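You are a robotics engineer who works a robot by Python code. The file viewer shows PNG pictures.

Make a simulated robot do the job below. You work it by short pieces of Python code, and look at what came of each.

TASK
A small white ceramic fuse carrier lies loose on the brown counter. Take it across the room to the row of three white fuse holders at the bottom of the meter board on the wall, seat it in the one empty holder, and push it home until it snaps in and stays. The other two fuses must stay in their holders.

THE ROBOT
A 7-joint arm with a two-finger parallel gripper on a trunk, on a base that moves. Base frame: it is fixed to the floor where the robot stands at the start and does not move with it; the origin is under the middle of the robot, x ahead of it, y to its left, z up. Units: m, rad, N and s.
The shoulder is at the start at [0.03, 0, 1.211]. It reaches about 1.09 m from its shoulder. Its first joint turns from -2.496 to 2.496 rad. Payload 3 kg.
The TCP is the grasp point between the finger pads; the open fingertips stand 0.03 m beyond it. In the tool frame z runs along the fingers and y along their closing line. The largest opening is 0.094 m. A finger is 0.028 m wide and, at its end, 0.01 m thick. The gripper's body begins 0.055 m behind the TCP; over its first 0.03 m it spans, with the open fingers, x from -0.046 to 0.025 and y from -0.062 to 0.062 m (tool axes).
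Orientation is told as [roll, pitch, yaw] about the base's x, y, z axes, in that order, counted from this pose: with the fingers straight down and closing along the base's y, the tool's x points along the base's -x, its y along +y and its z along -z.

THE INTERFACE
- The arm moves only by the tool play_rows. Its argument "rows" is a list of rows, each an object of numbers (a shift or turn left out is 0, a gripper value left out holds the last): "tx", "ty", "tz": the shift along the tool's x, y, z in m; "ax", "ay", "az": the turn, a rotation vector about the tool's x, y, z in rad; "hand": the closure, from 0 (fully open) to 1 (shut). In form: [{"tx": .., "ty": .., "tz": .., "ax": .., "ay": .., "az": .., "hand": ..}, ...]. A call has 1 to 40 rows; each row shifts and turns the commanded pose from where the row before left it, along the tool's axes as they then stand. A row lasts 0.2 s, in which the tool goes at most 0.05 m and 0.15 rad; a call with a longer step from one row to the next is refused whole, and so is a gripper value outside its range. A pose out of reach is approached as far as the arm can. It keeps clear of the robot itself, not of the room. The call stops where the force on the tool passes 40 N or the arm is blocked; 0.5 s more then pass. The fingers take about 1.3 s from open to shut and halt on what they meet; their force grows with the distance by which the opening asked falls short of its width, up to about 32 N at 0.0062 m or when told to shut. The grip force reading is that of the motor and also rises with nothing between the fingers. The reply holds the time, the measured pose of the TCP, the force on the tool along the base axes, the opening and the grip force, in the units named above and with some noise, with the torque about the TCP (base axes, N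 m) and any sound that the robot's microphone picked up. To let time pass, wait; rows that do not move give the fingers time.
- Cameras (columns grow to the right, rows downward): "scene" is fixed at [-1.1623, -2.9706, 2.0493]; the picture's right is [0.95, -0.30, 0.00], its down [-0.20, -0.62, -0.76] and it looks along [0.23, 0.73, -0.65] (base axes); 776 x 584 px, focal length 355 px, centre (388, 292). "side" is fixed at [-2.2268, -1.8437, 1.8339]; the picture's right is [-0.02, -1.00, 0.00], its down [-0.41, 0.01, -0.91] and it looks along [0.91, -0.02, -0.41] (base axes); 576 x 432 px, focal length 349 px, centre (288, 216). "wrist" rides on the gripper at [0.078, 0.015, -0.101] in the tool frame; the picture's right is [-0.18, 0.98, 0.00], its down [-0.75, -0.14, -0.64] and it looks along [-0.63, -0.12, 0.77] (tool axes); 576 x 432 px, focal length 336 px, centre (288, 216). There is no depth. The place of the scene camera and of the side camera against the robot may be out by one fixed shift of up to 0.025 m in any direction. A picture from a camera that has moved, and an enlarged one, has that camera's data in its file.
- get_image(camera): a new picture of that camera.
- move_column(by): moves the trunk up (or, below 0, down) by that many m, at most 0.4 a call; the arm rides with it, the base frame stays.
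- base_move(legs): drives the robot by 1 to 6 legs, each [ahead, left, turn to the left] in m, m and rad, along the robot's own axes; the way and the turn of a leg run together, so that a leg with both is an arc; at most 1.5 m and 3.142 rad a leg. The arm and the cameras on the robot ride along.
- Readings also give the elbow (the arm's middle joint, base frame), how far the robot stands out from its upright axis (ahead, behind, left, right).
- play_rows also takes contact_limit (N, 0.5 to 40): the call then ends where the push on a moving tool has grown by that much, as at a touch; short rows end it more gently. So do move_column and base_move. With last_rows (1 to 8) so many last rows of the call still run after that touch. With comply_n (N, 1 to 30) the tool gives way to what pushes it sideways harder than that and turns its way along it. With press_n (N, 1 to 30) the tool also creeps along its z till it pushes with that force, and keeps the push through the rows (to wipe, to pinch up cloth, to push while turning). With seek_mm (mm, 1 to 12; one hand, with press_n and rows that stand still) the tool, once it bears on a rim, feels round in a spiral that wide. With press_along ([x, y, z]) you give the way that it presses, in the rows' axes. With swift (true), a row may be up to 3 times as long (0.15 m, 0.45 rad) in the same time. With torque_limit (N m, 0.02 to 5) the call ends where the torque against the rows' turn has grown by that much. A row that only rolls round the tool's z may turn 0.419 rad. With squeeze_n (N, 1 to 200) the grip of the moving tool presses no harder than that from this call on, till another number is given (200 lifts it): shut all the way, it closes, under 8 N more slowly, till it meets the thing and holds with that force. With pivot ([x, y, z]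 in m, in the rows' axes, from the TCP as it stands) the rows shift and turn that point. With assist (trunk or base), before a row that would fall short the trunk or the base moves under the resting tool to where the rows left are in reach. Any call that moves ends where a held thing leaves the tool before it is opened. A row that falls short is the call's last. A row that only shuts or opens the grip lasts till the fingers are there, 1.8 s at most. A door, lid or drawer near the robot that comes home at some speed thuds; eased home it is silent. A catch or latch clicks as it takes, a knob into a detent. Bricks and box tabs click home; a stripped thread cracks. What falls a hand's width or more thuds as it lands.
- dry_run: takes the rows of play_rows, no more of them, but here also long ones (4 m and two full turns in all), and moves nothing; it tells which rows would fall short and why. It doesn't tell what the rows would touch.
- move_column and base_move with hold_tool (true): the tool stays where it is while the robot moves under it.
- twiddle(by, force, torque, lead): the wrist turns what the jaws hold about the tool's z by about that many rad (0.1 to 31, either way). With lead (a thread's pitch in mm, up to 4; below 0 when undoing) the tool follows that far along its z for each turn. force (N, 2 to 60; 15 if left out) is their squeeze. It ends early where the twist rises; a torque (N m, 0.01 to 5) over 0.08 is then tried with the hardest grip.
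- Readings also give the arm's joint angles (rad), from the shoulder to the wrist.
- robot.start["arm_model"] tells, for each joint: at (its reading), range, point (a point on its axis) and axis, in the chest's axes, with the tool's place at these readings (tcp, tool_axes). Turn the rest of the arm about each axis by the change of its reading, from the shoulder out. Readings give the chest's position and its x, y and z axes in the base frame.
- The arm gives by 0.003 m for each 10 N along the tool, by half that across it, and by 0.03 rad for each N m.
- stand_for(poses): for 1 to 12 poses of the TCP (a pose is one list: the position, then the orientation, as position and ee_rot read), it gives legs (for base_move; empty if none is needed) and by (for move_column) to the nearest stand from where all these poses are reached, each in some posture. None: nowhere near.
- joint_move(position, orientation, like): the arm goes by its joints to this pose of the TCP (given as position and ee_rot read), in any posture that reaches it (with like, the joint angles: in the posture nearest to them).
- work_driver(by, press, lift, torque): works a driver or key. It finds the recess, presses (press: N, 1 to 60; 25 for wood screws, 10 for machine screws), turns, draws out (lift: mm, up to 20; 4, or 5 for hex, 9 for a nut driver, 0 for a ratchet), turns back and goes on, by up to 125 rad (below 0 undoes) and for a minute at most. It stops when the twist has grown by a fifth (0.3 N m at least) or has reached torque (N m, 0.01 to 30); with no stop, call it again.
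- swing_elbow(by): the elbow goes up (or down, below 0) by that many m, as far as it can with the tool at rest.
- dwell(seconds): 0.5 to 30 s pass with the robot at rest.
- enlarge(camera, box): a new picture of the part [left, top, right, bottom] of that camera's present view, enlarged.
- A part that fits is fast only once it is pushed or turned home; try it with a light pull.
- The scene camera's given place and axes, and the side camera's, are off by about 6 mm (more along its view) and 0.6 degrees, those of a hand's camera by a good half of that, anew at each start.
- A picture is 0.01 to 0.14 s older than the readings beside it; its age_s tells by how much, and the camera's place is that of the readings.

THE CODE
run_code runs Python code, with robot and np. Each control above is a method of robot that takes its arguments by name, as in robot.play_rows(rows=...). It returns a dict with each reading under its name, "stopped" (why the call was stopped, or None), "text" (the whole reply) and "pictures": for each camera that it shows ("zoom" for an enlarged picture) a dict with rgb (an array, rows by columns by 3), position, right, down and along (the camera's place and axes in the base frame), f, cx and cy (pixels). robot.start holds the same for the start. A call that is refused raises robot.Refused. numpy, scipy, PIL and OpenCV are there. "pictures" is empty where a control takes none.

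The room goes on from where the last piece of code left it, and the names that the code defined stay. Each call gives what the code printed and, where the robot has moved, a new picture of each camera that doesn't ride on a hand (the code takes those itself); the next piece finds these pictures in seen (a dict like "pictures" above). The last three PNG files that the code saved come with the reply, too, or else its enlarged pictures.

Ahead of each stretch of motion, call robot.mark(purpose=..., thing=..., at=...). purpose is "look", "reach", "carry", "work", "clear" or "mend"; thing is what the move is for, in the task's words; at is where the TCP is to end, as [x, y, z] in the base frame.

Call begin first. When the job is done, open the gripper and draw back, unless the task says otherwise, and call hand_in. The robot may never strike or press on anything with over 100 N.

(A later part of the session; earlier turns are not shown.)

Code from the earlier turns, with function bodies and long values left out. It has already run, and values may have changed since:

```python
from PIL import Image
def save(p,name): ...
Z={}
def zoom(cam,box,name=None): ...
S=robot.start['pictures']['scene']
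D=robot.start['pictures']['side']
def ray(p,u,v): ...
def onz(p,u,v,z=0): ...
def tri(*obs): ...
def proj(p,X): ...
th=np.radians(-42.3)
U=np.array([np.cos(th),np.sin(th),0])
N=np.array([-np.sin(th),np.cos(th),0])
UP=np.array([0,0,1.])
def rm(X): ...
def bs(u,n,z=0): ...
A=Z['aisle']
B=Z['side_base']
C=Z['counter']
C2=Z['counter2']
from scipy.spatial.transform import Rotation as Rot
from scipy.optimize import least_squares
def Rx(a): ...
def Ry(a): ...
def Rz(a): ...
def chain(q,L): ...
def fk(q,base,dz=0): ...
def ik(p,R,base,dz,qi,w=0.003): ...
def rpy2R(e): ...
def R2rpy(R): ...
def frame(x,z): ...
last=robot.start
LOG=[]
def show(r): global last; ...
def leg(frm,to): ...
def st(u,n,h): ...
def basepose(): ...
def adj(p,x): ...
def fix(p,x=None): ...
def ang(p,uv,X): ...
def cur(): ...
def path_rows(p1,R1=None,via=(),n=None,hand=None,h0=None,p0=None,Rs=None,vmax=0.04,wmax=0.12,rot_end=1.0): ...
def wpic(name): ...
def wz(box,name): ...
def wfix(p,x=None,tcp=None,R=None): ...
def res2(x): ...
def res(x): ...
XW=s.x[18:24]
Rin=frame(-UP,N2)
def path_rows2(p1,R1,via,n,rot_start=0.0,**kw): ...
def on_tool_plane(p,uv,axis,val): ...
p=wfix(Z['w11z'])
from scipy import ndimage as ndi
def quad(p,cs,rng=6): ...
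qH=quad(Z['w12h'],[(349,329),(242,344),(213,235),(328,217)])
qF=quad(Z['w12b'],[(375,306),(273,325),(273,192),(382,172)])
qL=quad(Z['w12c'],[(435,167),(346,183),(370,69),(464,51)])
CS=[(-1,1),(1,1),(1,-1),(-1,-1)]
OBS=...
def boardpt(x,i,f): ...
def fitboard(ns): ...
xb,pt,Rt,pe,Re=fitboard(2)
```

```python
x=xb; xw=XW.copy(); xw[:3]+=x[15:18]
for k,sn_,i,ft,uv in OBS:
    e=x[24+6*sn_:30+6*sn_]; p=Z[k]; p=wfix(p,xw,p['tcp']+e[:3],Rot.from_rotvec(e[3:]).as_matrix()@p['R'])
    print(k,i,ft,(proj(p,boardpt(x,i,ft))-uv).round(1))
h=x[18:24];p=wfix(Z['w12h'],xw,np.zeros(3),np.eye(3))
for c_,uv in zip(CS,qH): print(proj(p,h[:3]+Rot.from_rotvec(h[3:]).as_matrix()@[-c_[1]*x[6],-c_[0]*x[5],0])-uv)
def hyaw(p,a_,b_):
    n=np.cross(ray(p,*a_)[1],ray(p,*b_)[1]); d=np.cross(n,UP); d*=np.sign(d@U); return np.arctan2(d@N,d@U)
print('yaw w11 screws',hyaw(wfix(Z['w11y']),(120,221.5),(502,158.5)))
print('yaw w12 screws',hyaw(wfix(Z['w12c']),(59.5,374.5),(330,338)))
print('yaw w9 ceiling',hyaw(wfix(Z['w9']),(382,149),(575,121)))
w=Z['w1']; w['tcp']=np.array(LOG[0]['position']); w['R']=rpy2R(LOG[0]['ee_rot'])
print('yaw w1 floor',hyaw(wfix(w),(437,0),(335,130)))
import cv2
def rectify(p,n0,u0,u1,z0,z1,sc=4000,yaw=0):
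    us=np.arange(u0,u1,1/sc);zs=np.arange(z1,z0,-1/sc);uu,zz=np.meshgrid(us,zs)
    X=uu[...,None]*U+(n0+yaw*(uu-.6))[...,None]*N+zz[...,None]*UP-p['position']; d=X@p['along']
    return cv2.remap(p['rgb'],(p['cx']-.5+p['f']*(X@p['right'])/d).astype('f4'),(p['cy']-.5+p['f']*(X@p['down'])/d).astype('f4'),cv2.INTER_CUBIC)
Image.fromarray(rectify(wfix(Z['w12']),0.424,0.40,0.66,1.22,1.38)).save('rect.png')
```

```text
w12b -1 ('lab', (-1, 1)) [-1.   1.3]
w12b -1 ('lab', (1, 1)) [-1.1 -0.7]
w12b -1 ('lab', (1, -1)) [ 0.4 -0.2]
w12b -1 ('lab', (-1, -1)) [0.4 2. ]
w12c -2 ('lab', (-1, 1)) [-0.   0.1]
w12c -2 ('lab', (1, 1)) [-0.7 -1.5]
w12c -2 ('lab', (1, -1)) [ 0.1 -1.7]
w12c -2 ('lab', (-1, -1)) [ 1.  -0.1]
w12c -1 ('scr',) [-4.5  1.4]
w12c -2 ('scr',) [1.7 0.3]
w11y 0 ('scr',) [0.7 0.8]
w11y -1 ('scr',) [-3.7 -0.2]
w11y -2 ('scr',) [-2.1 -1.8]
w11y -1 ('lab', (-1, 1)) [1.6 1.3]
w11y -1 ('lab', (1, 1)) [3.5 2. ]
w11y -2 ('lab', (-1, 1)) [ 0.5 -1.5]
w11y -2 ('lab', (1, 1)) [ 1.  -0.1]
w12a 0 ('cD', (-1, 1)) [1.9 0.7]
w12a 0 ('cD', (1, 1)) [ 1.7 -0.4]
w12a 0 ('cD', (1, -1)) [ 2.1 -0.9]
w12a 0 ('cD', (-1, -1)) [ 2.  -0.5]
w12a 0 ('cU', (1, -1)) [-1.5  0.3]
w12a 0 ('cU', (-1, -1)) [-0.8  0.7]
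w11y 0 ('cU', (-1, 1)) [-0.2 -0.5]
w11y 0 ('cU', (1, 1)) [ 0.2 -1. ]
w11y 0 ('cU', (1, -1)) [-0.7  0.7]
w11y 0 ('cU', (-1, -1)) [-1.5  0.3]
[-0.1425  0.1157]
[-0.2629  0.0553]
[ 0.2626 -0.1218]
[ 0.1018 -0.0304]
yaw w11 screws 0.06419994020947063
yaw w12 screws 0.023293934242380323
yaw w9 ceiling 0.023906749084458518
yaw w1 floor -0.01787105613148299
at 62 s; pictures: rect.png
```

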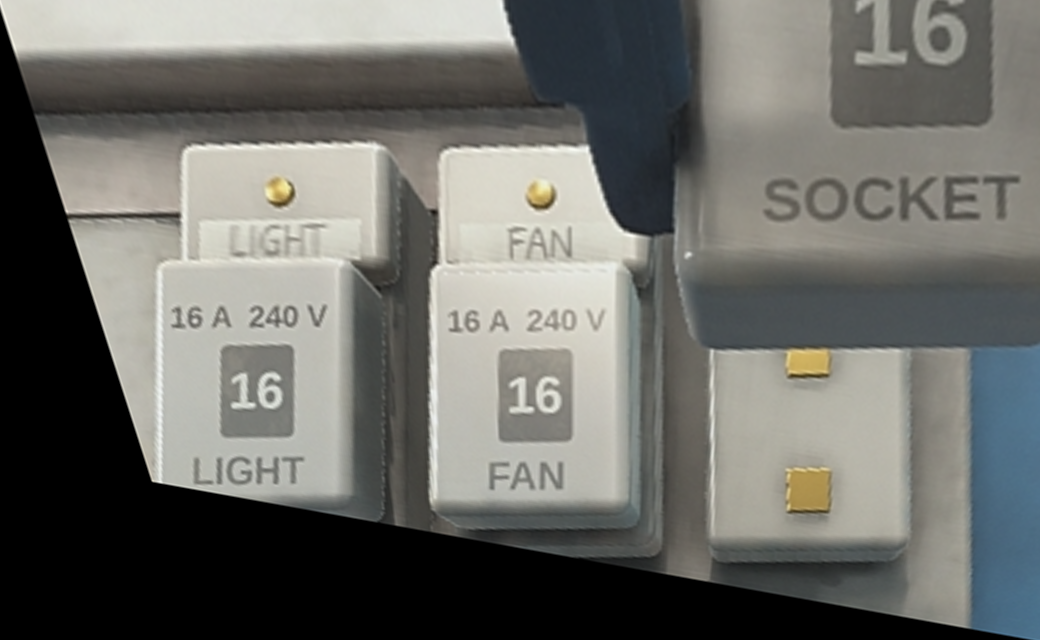

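```python
print(hyaw(fix(S),(100,364),(513,583)),hyaw(fix(D),(493,271),(383,431)),hyaw(fix(C),(0,38),(776,459)),hyaw(fix(C2),(366,25),(92,431)),hyaw(fix(A),(66,297),(446,392)),hyaw(fix(B),(84,254),(343,148)), hyaw(wfix(Z['w3']),(414,0),(406,128)))
def fitboard(ns,yaw0=-0.02):
    def bp(x,i,ft):
        X=boardpt(x,i,ft); o=x[24+6*ns:]
        if ft[0]=='lab': X=X+bs(*o[3*(-i-1):3*(-i-1)+3])
        if i==-2: X=X+U*o[6]
        return X
    def cam(x,k,sn_):
        xw=XW.copy(); xw[:3]+=x[15:18]; xw[3:]+=x[-3:]
        if sn_ is None: return wfix(Z[k],xw,np.zeros(3),np.eye(3))
        e=x[24+6*sn_:30+6*sn_]; p=Z[k]; return wfix(p,xw,p['tcp']+e[:3],Rot.from_rotvec(e[3:]).as_matrix()@p['R'])
    def f(x):
        h=x[18:24]; r=[x[15:18]/.005,(h[2:3]-.008)/.001,h[3:]/[.003,.005,.003],[(x[3]-yaw0)/.003,(x[7]+h[1])/.0003],x[24+6*ns:-3]/.001,x[-3:]/.001]
        for k,sn_,i,ft,uv in OBS: r.append((proj(cam(x,k,sn_),bp(x,i,ft))-uv)/(0.5 if ft[0]=='lab' and sn_>0 else 1.0))
        p=cam(x,'w12h',None)
        for c_,uv in zip(CS,qH): r.append((proj(p,h[:3]+Rot.from_rotvec(h[3:]).as_matrix()@[-c_[1]*x[6],-c_[0]*x[5],0])-uv)/.5)
        for k,sg,obs in (('w3l',-1,[(281,59),(359,256)]),('w3r',1,[(153,64)])):
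            for xx,uv in zip((.0135,-.0135),obs): r.append(ang(cam(x,k,None),uv,np.array([xx,sg*.0385,.03]))/.003)
        for j in range(ns): r+=[x[24+6*j:27+6*j]/.0007,x[27+6*j:30+6*j]/.003]
        return np.concatenate(r)
    s=least_squares(f,np.r_[.604,.418,1.282,-.02,.0715,.0096,.0116,.002,.016,.058,.026,0,.019,.006,.006,0,0,0,.002,-.002,.008,0,0,0,np.zeros(6*ns+10)],x_scale=.01)
    x=s.x; print('cost',s.cost,'\nboard',x[:15],'\ncam',x[15:18],x[-3:],'\nheld',x[18:24],'\nstands',x[24:24+6*ns],'\noffs',x[24+6*ns:-3])
    e=x[24+6*(ns-1):30+6*(ns-1)]; p_,R_=cur(); p_=p_+e[:3]; R_=Rot.from_rotvec(e[3:]).as_matrix()@R_
    Rb=Rz(th+x[3]); Rt=frame(-UP,Rb[:,1])@Rot.from_rotvec(-x[21:24]).as_matrix(); pt=boardpt(x,0,('lab',(0,0)))-Rt@x[18:21]
    print('seat tcp',rm(pt),'delta in tool',R_.T@(pt-p_),'turn',Rot.from_matrix(R_.T@Rt).as_rotvec())
    fitboard.cam=cam; fitboard.s=s
    return x,pt,Rt,p_,R_
xb,pt,Rt,pe,Re=fitboard(2); print(fitboard.s.fun.round(1))
```

```text
-0.01783197057126742 -0.024479740927704167 -0.021216391604227385 -0.018741300168248085 -0.018723293490399556 -0.008930145541085281 -0.01649667472518156
cost 27.933358191202156 
board [ 0.6038  0.4231  1.2814 -0.0172  0.0719  0.0093  0.0116  0.0021  0.0146
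  0.0578  0.0235 -0.      0.0187  0.0057  0.0057] 
cam [ 0.0033  0.0004 -0.004 ] [ 0.0001 -0.     -0.    ] 
held [ 0.0008 -0.0021  0.0083  0.0008  0.0021 -0.0031] 
stands [ 0.      0.0001 -0.0001 -0.0034 -0.0045 -0.0026 -0.     -0.0001  0.0001
 -0.0009  0.001   0.0001] 
offs [ 0.0002 -0.0001 -0.0006 -0.      0.0001  0.0006  0.0018]
seat tcp [0.6037 0.4149 1.2822] delta in tool [0.0017 0.0023 0.122 ] turn [-0.007  -0.0035  0.0013]
[ 0.7  0.1 -0.8  0.3  0.3  0.4 -1.   0.9  0.   0.2 -0.1 -0.6 -0.   0.1
  0.6  1.8  0.1 -0.  -0.  -0.3  0.8 -0.8 -0.6  0.2 -0.7  0.4  1.   0.2
  0.6 -0.3 -0.6 -0.3 -0.6  0.4  0.5 -0.4  1.3  0.8 -2.8  0.2  3.1 -0.6
  0.8 -1.3 -1.3 -0.3 -1.4  1.4 -0.4 -0.4 -0.7  0.4  0.8  0.7  0.3  0.7
 -0.   0.6 -0.1  0.3 -0.5 -1.3  0.4 -0.8  0.2  0.7 -0.5  0.7 -0.8 -0.3
  0.6 -0.7  0.1 -0.3  0.6 -0.5 -0.1  0.5 -0.6  0.2  0.1  0.  -0.5 -0.
 -0.3  0.   0.6  0.1  0.2 -0.1 -1.1 -1.5 -0.9 -0.1 -0.2  0.1 -0.3  0.3
  0. ]
at 62 s; pictures: none, as the robot has not moved
```

```python
robot.mark(purpose='carry',thing='white ceramic fuse carrier into the empty fuse holder',at=[float(v) for v in pt])
show(robot.play_rows(rows=path_rows(pt-0.035*Rt[:,2],Rt,p0=pe,Rs=Re,n=7)+[{},{},{}])); print(rm(last['position']))
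wpic('w13'); wz([190,40,390,190],'w13a'); wz([350,50,550,200],'w13b')
```

```text
t: 64.3
position: [0.7024, -0.1237, 1.281]
ee_rot: [1.589, -1.566, -0.77]
wrist_force: [0.3, 0.8, -1.3]
mean force: [0.0, 0.12, -0.91]
moment: [-0.02, 0.03, 0.0]
grip_width: 0.0511
gripper_force: 31.3
joint angles: [-0.548, 0.389, 0.396, 0.267, 1.223, 0.51, -2.306]
elbow: [0.3738, -0.2295, 1.4309]
joints allow a turn about the tool's z of: [5.411, -0.873]
trunk travel left (down, up): [-0.302, 0.088]
robot x, y, heading: [0.0171, 0.0695, -0.758]
stands out: [0.7, 0.293, 0.365, 0.262]
chest position: [0.0199, 0.0665, 1.2947]
chest axes: [[0.7245, -0.6893, -0.0031], [0.6893, 0.7245, -0.0016], [0.0033, -0.001, 1.0]]
[0.6028 0.3812 1.281 ]
at 64 s; pictures: scene, side, w13.png, w13a.png, w13b.png
```

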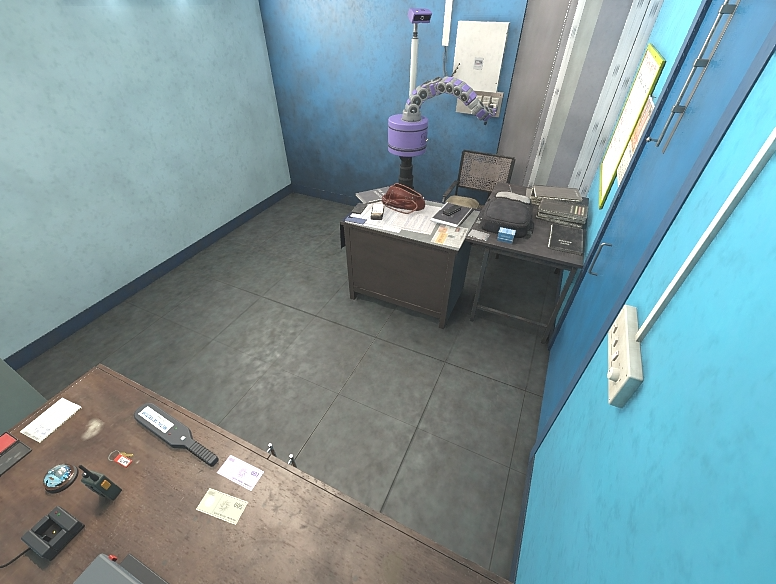

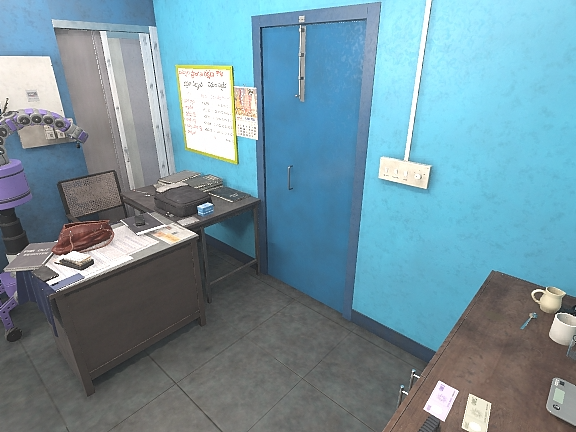

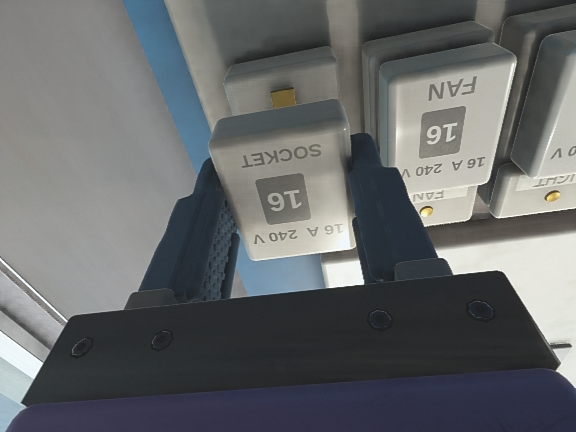

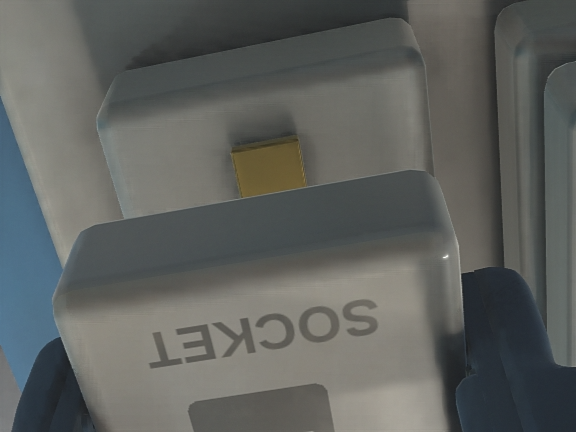

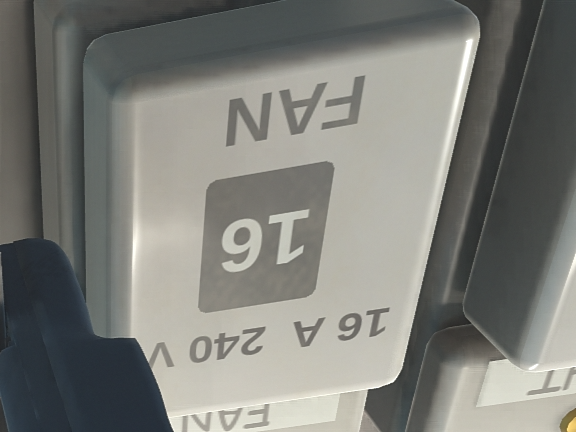

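```python
qF2=quad(Z['w13b'],[(315,296),(197,314),(207,183),(335,159)]); print(qF2)
for c_,uv in zip(CS,qF2): OBS.append(('w13b',2,-1,('lab',c_),uv))
for c_,uv in zip(CS[2:],[(231,152.5),(299,140.5)]): OBS.append(('w13a',2,0,('cD',c_),uv))
OBS+=[('w13',2,-1,('scr',),(426.5,211.5)),('w13',2,-2,('scr',),(552.5,196.5))]
xb,pt,Rt,pe,Re=fitboard(3,-0.019)
p=fitboard.cam(xb,'w13a',2)
def onN(p,uv,n0):
    o,d=ray(p,*uv); return rm(o+d*(n0-o@N)/(d@N))
nb=xb[1]+xb[10]
for uv in [(97,122),(123,217),(425,62),(433,172)]: print('base edge',onN(p,uv,nb+.004))
p=fitboard.cam(xb,'w12h',None); p['tcp']=np.zeros(3); p['R']=np.eye(3)
for uv in [(101,152),(196,416),(456,385),(441,103),(215,429),(440,401)]: print('edge',on_tool_plane(p,uv,2,0.011))
for uv in [(140,85),(400,41)]: print('back',on_tool_plane(p,uv,2,0.030))
```

```text
[[314.4368 296.038 ]
 [197.5153 314.3814]
 [206.9525 181.6276]
 [335.9241 159.4944]]
cost 32.284561230750406 
board [ 0.6036  0.4246  1.2819 -0.0166  0.0722  0.0094  0.0117  0.0022  0.0146
  0.0582  0.0238 -0.      0.0188  0.0057  0.0058] 
cam [ 0.0017 -0.0005 -0.0038] [ 0.0002 -0.0002 -0.0001] 
held [ 0.0006 -0.0022  0.0085  0.0006  0.0022 -0.0028] 
stands [-0.0001  0.0001 -0.0001 -0.0033 -0.0047 -0.0025  0.0001  0.0004  0.0001
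 -0.0008  0.0013 -0.0006 -0.     -0.0005 -0.      0.0003 -0.      0.0016] 
offs [ 0.0001  0.     -0.0006 -0.0001 -0.      0.0006  0.0019]
seat tcp [0.6035 0.4161 1.2825] delta in tool [-0.0015  0.      0.0352] turn [ 0.0041 -0.0019 -0.0021]
base edge [0.6322 0.4524 1.2495]
base edge [0.6326 0.4524 1.2667]
base edge [0.5757 0.4524 1.2496]
base edge [0.5759 0.4524 1.2681]
edge [ 0.0279 -0.0252  0.011 ]
edge [-0.03   -0.0254  0.011 ]
edge [-0.0298  0.0251  0.011 ]
edge [0.0271 0.0257 0.011 ]
edge [-0.0342 -0.0226  0.011 ]
edge [-0.0336  0.0219  0.011 ]
back [ 0.0298 -0.0217  0.03  ]
back [0.0298 0.0218 0.03  ]
at 64 s; pictures: none, as the robot has not moved
```

```python
robot.mark(purpose='carry',thing='white ceramic fuse carrier into the empty fuse holder',at=[float(v) for v in pt])
rows=[{'tz':0.005,'tx':-0.00025,'ax':0.0008,'ay':-0.0003,'az':-0.0004} for _ in range(4)]+[{'tz':d} for d in (0.004,0.003,0.002,0.0015,0.0015)]+[{'tz':0.001} for _ in range(8)]
show(robot.play_rows(rows=rows,contact_limit=5)); print(rm(last['position']))
wpic('w14'); wz([190,40,390,190],'w14a'); wz([370,80,570,230],'w14b')
```

```text
t: 68.6
position: [0.7263, -0.0981, 1.2819]
ee_rot: [-2.102, -1.567, 2.917]
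wrist_force: [-4.2, -2.4, -2.0]
moment: [-0.09, 0.05, 0.02]
grip_width: 0.0511
gripper_force: 31.8
joint angles: [-0.606, 0.394, 0.386, 0.264, 1.286, 0.496, -2.311]
elbow: [0.3966, -0.2064, 1.4292]
joints allow a turn about the tool's z of: [5.411, -0.873]
trunk travel left (down, up): [-0.302, 0.088]
robot x, y, heading: [0.0172, 0.0696, -0.758]
stands out: [0.698, 0.294, 0.4, 0.262]
chest position: [0.0181, 0.0655, 1.2948]
chest axes: [[0.7245, -0.6893, -0.0029], [0.6893, 0.7245, -0.0004], [0.0024, -0.0017, 1.0]]
heard: snap
stopped in row 17: the force on the tool changed by as much as was asked; the commanded pose now lies on the row's line, as far along as the tool got
STOPPED stopped in row 17: the force on the tool changed by as much as was asked; the commanded pose now lies on the row's line, as far along as the tool got
[0.6032 0.4163 1.2819]
at 69 s; pictures: scene, side, w14.png, w14a.png, w14b.png
```

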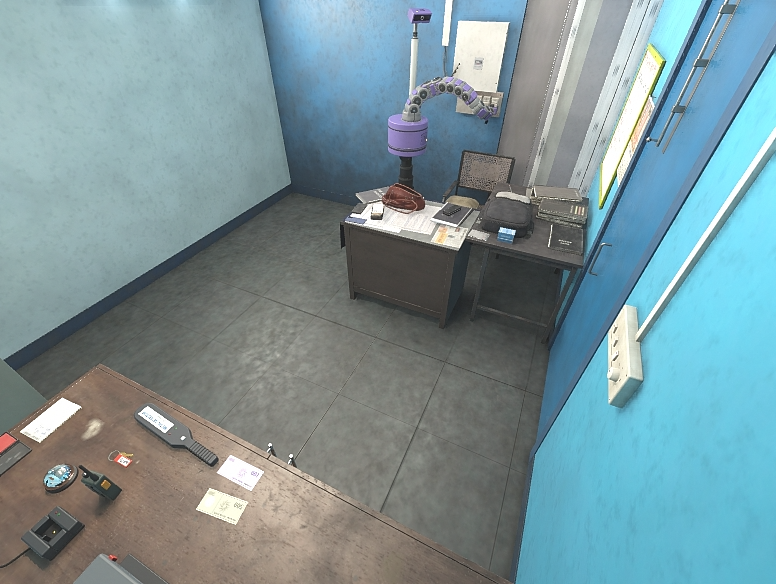

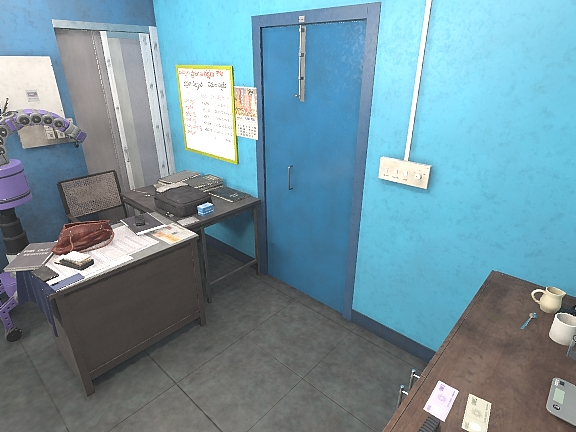

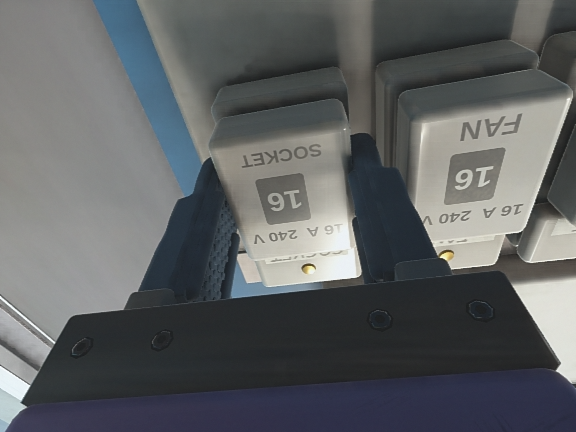

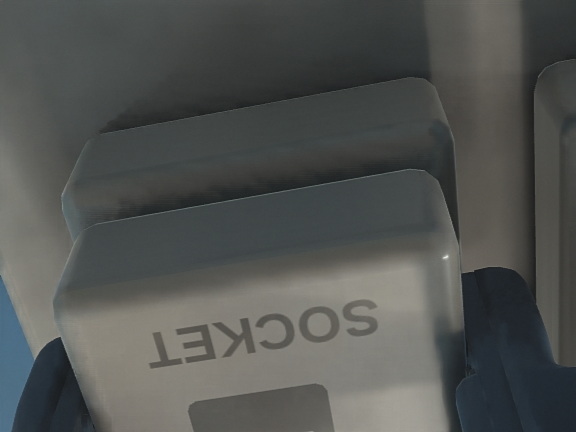

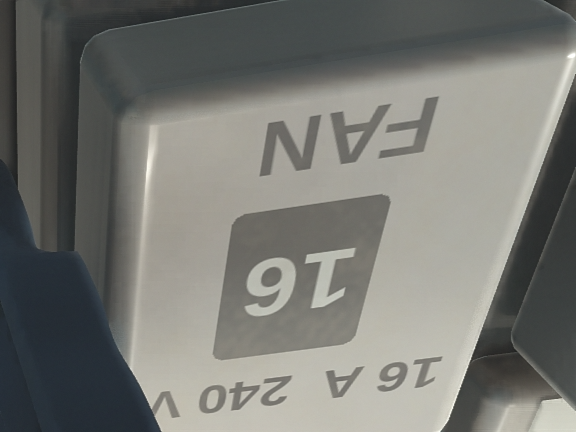

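```python
robot.mark(purpose='work',thing='push the fuse carrier home in its holder',at=[float(v) for v in pt])
show(robot.play_rows(rows=[{} for _ in range(8)],press_n=15)); print(rm(last['position']),rm(last.get('mean force',last['wrist_force'])))
wpic('w15'); p=wz([166,82,406,262],'w15h'); print(quad(p,qH)-qH)
```

```text
t: 70.3
position: [0.7263, -0.0981, 1.2819]
ee_rot: [-2.148, -1.569, 2.963]
wrist_force: [-13.9, -8.7, -7.3]
mean force: [-11.49, -5.7, -6.23]
moment: [-0.07, 0.01, 0.1]
grip_width: 0.0511
gripper_force: 32.0
joint angles: [-0.611, 0.396, 0.384, 0.262, 1.293, 0.494, -2.309]
elbow: [0.3982, -0.202, 1.4304]
joints allow a turn about the tool's z of: [5.411, -0.873]
trunk travel left (down, up): [-0.302, 0.088]
robot x, y, heading: [0.0171, 0.0695, -0.758]
stands out: [0.698, 0.295, 0.4, 0.263]
chest position: [0.0169, 0.0619, 1.2945]
chest axes: [[0.7244, -0.6894, -0.0027], [0.6894, 0.7244, 0.0027], [0.0001, -0.0039, 1.0]]
[0.6032 0.4163 1.2819] [ -4.6622 -11.9488  -6.23  ]
[[-0.0134 -0.008 ]
 [ 0.1233 -0.0686]
 [ 0.156   0.042 ]
 [ 0.125   0.0466]]
at 70 s; pictures: scene, side, w15.png, w15h.png
```

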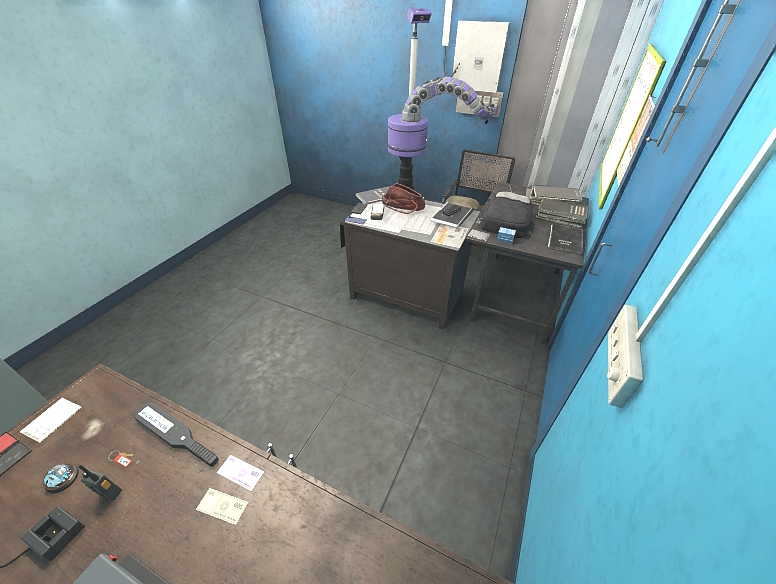

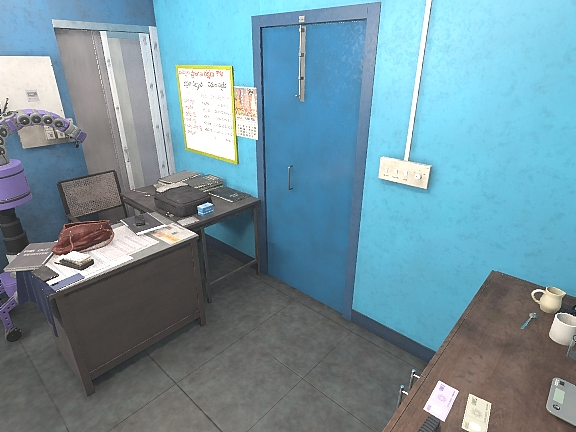

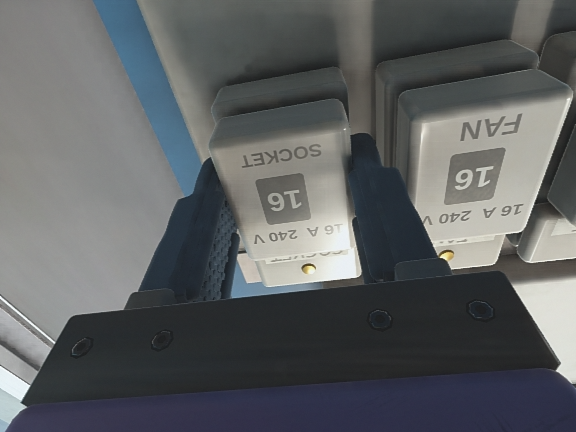

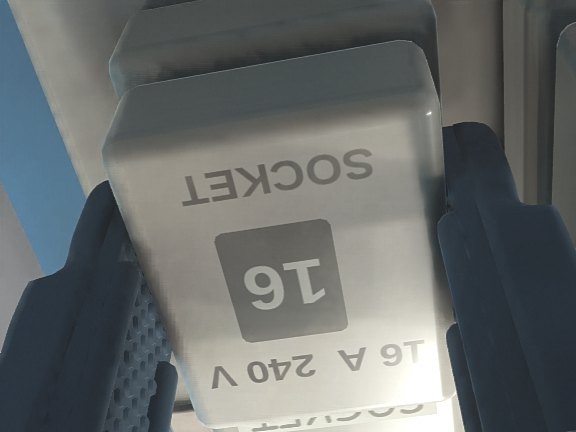

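```python
robot.mark(purpose='work',thing='check the seated fuse carrier with a light pull',at=[float(v) for v in pt])
f0=15.8
show(robot.play_rows(rows=[{'tz':-0.002},{'tz':-0.002},{'tz':-0.0015},{},{},{}])); F=rm(last['mean force']); print(rm(last['position']),F)
k_=(f0+F[1])/0.0055; need=(3.0-F[1])/k_; print('stiffness',k_,'need',need)
if 0.0003<need<0.009:
    show(robot.play_rows(rows=[{'tz':-need/4} for _ in range(4)]+[{},{},{},{}])); print(rm(last['position']),rm(last['mean force']))
wpic('w16')
```

```text
t: 71.6
position: [0.7263, -0.0981, 1.2819]
ee_rot: [-2.042, -1.567, 2.858]
wrist_force: [-9.1, -2.5, -5.2]
mean force: [-8.52, -2.17, -5.18]
moment: [-0.06, 0.02, 0.0]
grip_width: 0.0511
gripper_force: 31.3
joint angles: [-0.609, 0.394, 0.386, 0.262, 1.288, 0.496, -2.309]
elbow: [0.3961, -0.2028, 1.4289]
joints allow a turn about the tool's z of: [5.411, -0.873]
trunk travel left (down, up): [-0.302, 0.088]
robot x, y, heading: [0.0171, 0.0695, -0.758]
stands out: [0.698, 0.294, 0.4, 0.263]
chest position: [0.0178, 0.0634, 1.2947]
chest axes: [[0.7245, -0.6893, -0.0027], [0.6893, 0.7245, 0.0003], [0.0017, -0.0021, 1.0]]
[0.6032 0.4163 1.2819] [-4.8412 -7.3391 -5.18  ]
stiffness 1538.3516197805725 need 0.006720873146466733
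t: 73.3
position: [0.7263, -0.098, 1.282]
ee_rot: [-1.942, -1.568, 2.756]
wrist_force: [3.9, 3.5, -3.6]
mean force: [2.72, 2.47, -3.66]
moment: [-0.02, 0.01, 0.02]
grip_width: 0.0511
gripper_force: 31.7
joint angles: [-0.602, 0.391, 0.391, 0.264, 1.278, 0.496, -2.314]
elbow: [0.3908, -0.2088, 1.4305]
joints allow a turn about the tool's z of: [5.411, -0.873]
trunk travel left (down, up): [-0.302, 0.088]
robot x, y, heading: [0.0172, 0.0696, -0.758]
stands out: [0.698, 0.293, 0.4, 0.262]
chest position: [0.0224, 0.0671, 1.2945]
chest axes: [[0.7245, -0.6893, -0.0035], [0.6893, 0.7245, -0.0036], [0.005, 0.0002, 1.0]]
[0.6031 0.4163 1.282 ] [ 0.3495  3.6575 -3.66  ]
at 73 s; pictures: scene, side, w16.png
```

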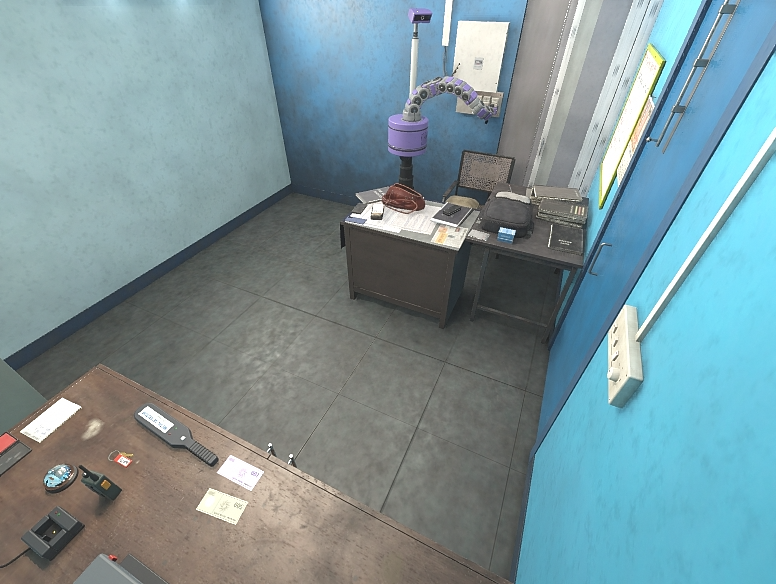

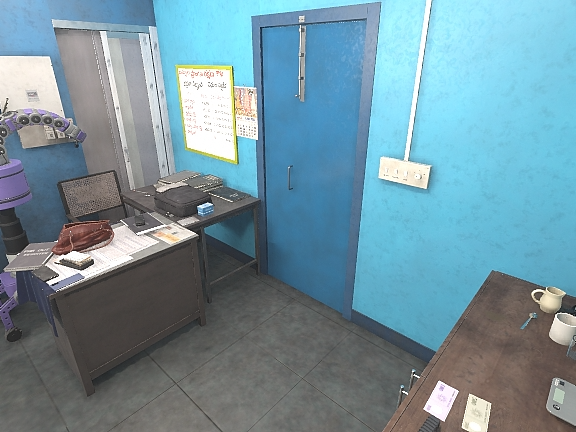

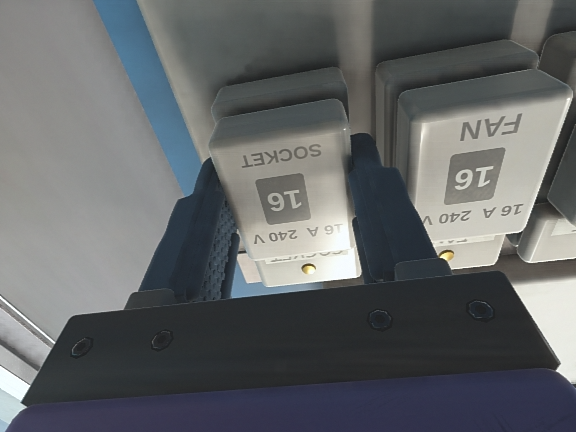

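```python
p_,R_=cur(); out=p_-0.17*R_[:,2]
robot.mark(purpose='clear',thing='seated fuse carrier',at=[float(v) for v in out])
show(robot.play_rows(rows=[{'hand':0.37}]))
if last['grip_width']>0.056 and not last['stopped']:
    rows=[{'tz':-d,'hand':0.37} for d in (0.003,0.007,0.011,0.015,0.02,0.024)]+[{'tz':-d,'hand':0.0} for d in (0.026,0.025,0.02,0.013,0.006)]
    show(robot.play_rows(rows=rows)); print(rm(last['position']))
wpic('w17'); wz([200,0,500,225],'w17a'); zoom('side',[30,108,100,160],'dend')
```

```text
t: 74.8
position: [0.726, -0.0976, 1.2802]
ee_rot: [-1.882, -1.569, 2.696]
wrist_force: [0.0, 0.5, 0.0]
mean force: [0.16, -0.13, -0.24]
moment: [-0.01, 0.0, -0.01]
grip_width: 0.059
gripper_force: 0.0
joint angles: [-0.606, 0.393, 0.389, 0.264, 1.281, 0.496, -2.311]
elbow: [0.3949, -0.2046, 1.4306]
joints allow a turn about the tool's z of: [5.411, -0.873]
trunk travel left (down, up): [-0.302, 0.088]
robot x, y, heading: [0.0172, 0.0696, -0.758]
stands out: [0.698, 0.293, 0.401, 0.262]
chest position: [0.0198, 0.0656, 1.2947]
chest axes: [[0.7245, -0.6893, -0.003], [0.6893, 0.7245, -0.0018], [0.0034, -0.0008, 1.0]]
t: 77.3
position: [0.6076, -0.2249, 1.281]
ee_rot: [2.699, -1.561, -1.882]
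wrist_force: [0.6, 0.2, -0.1]
moment: [0.02, 0.02, 0.02]
grip_width: 0.0943
gripper_force: 0.1
joint angles: [-0.419, 0.389, 0.473, 0.244, 1.016, 0.579, -2.267]
elbow: [0.2998, -0.2903, 1.4275]
joints allow a turn about the tool's z of: [5.411, -0.873]
trunk travel left (down, up): [-0.302, 0.088]
robot x, y, heading: [0.0172, 0.0696, -0.758]
stands out: [0.7, 0.294, 0.271, 0.262]
chest position: [0.019, 0.0656, 1.2952]
chest axes: [[0.7245, -0.6893, -0.0029], [0.6893, 0.7245, -0.0005], [0.0025, -0.0016, 1.0]]
[0.6008 0.2426 1.281 ]
at 77 s; pictures: scene, side, w17.png, w17a.png, dend.png
```

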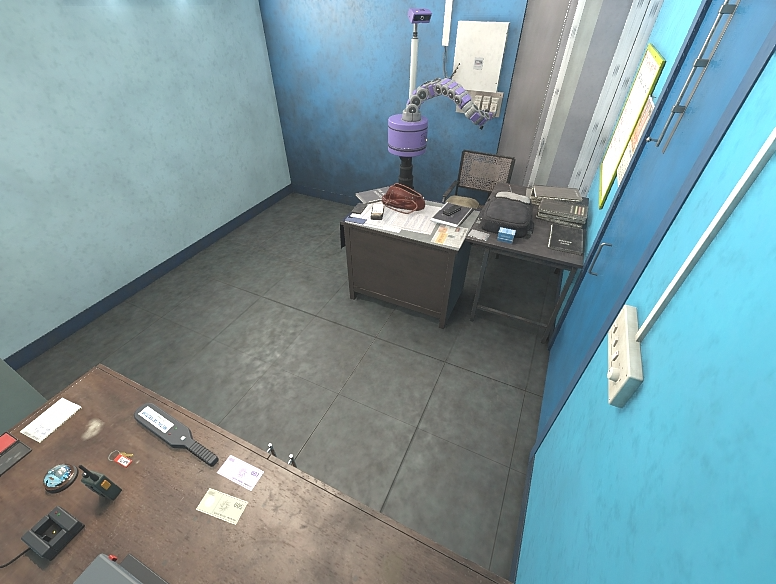

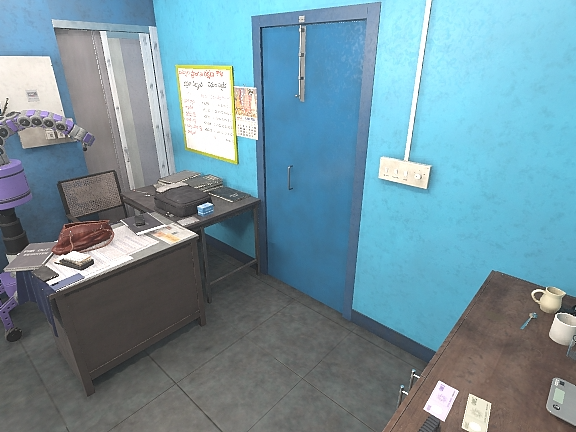

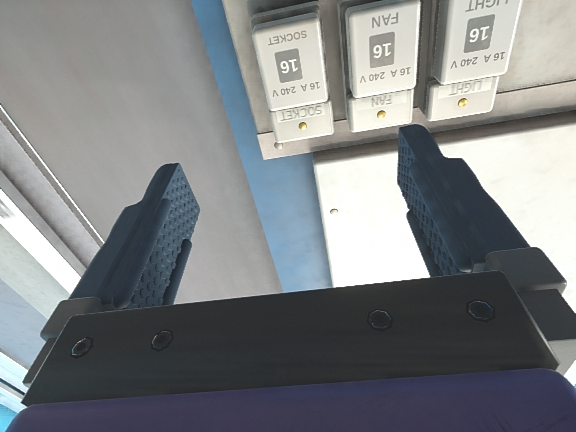

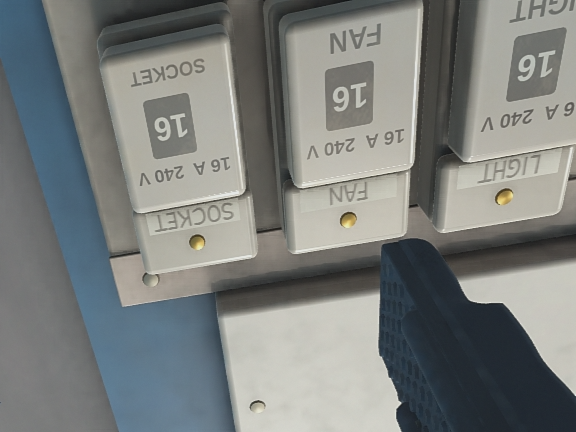

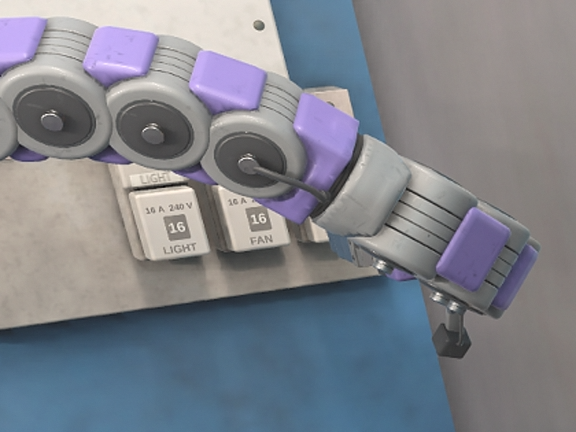

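```python
xw=XW.copy(); xw[:3]+=xb[15:18]
Image.fromarray(rectify(wfix(Z['w17'],xw),0.4246,0.41,0.66,1.23,1.38,yaw=-0.018)).save('rect.png')
for cam,P0 in(('scene',S),('side',D)):
    n_=robot.get_image(camera=cam)['pictures'][cam]['rgb'].astype(float)
    Image.fromarray(np.clip(np.abs(ndi.gaussian_filter(n_-P0['rgb'],(1,1,0)))*4,0,255).astype('u1')).save('diff_'+cam+'.png')
```

```text
at 77 s; pictures: rect.png, diff_scene.png, diff_side.png
```

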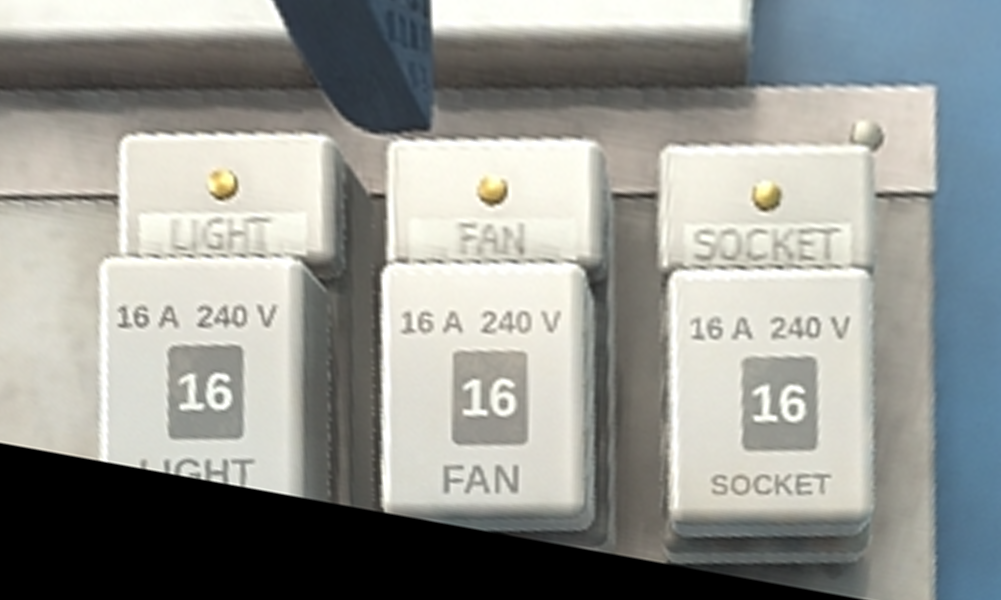

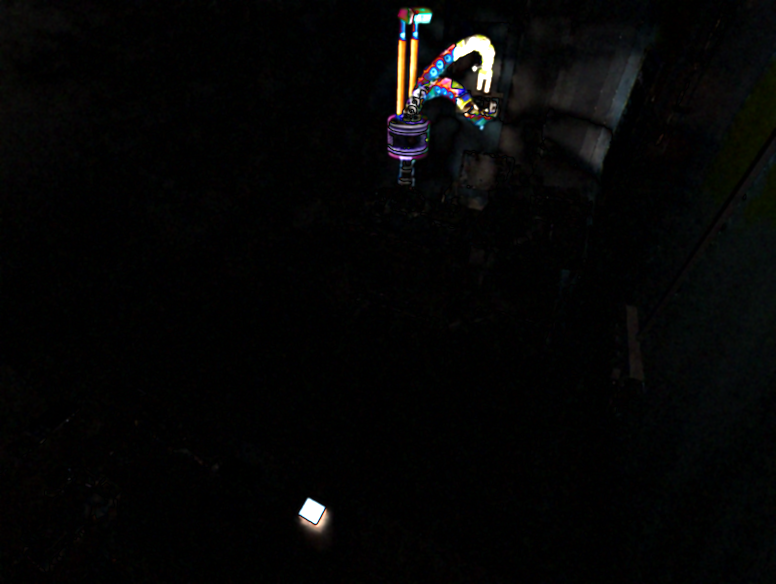

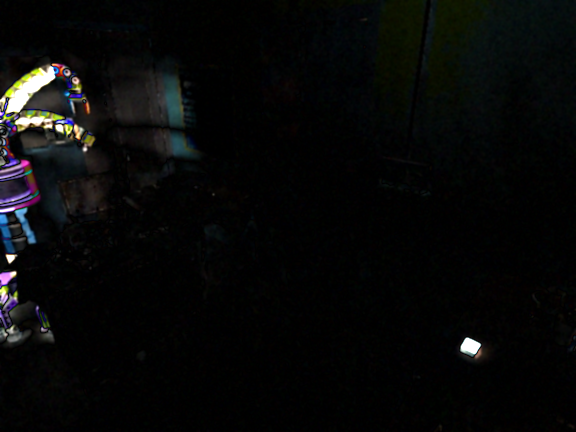

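Request:
hand_in()

```text
Handed in.
```

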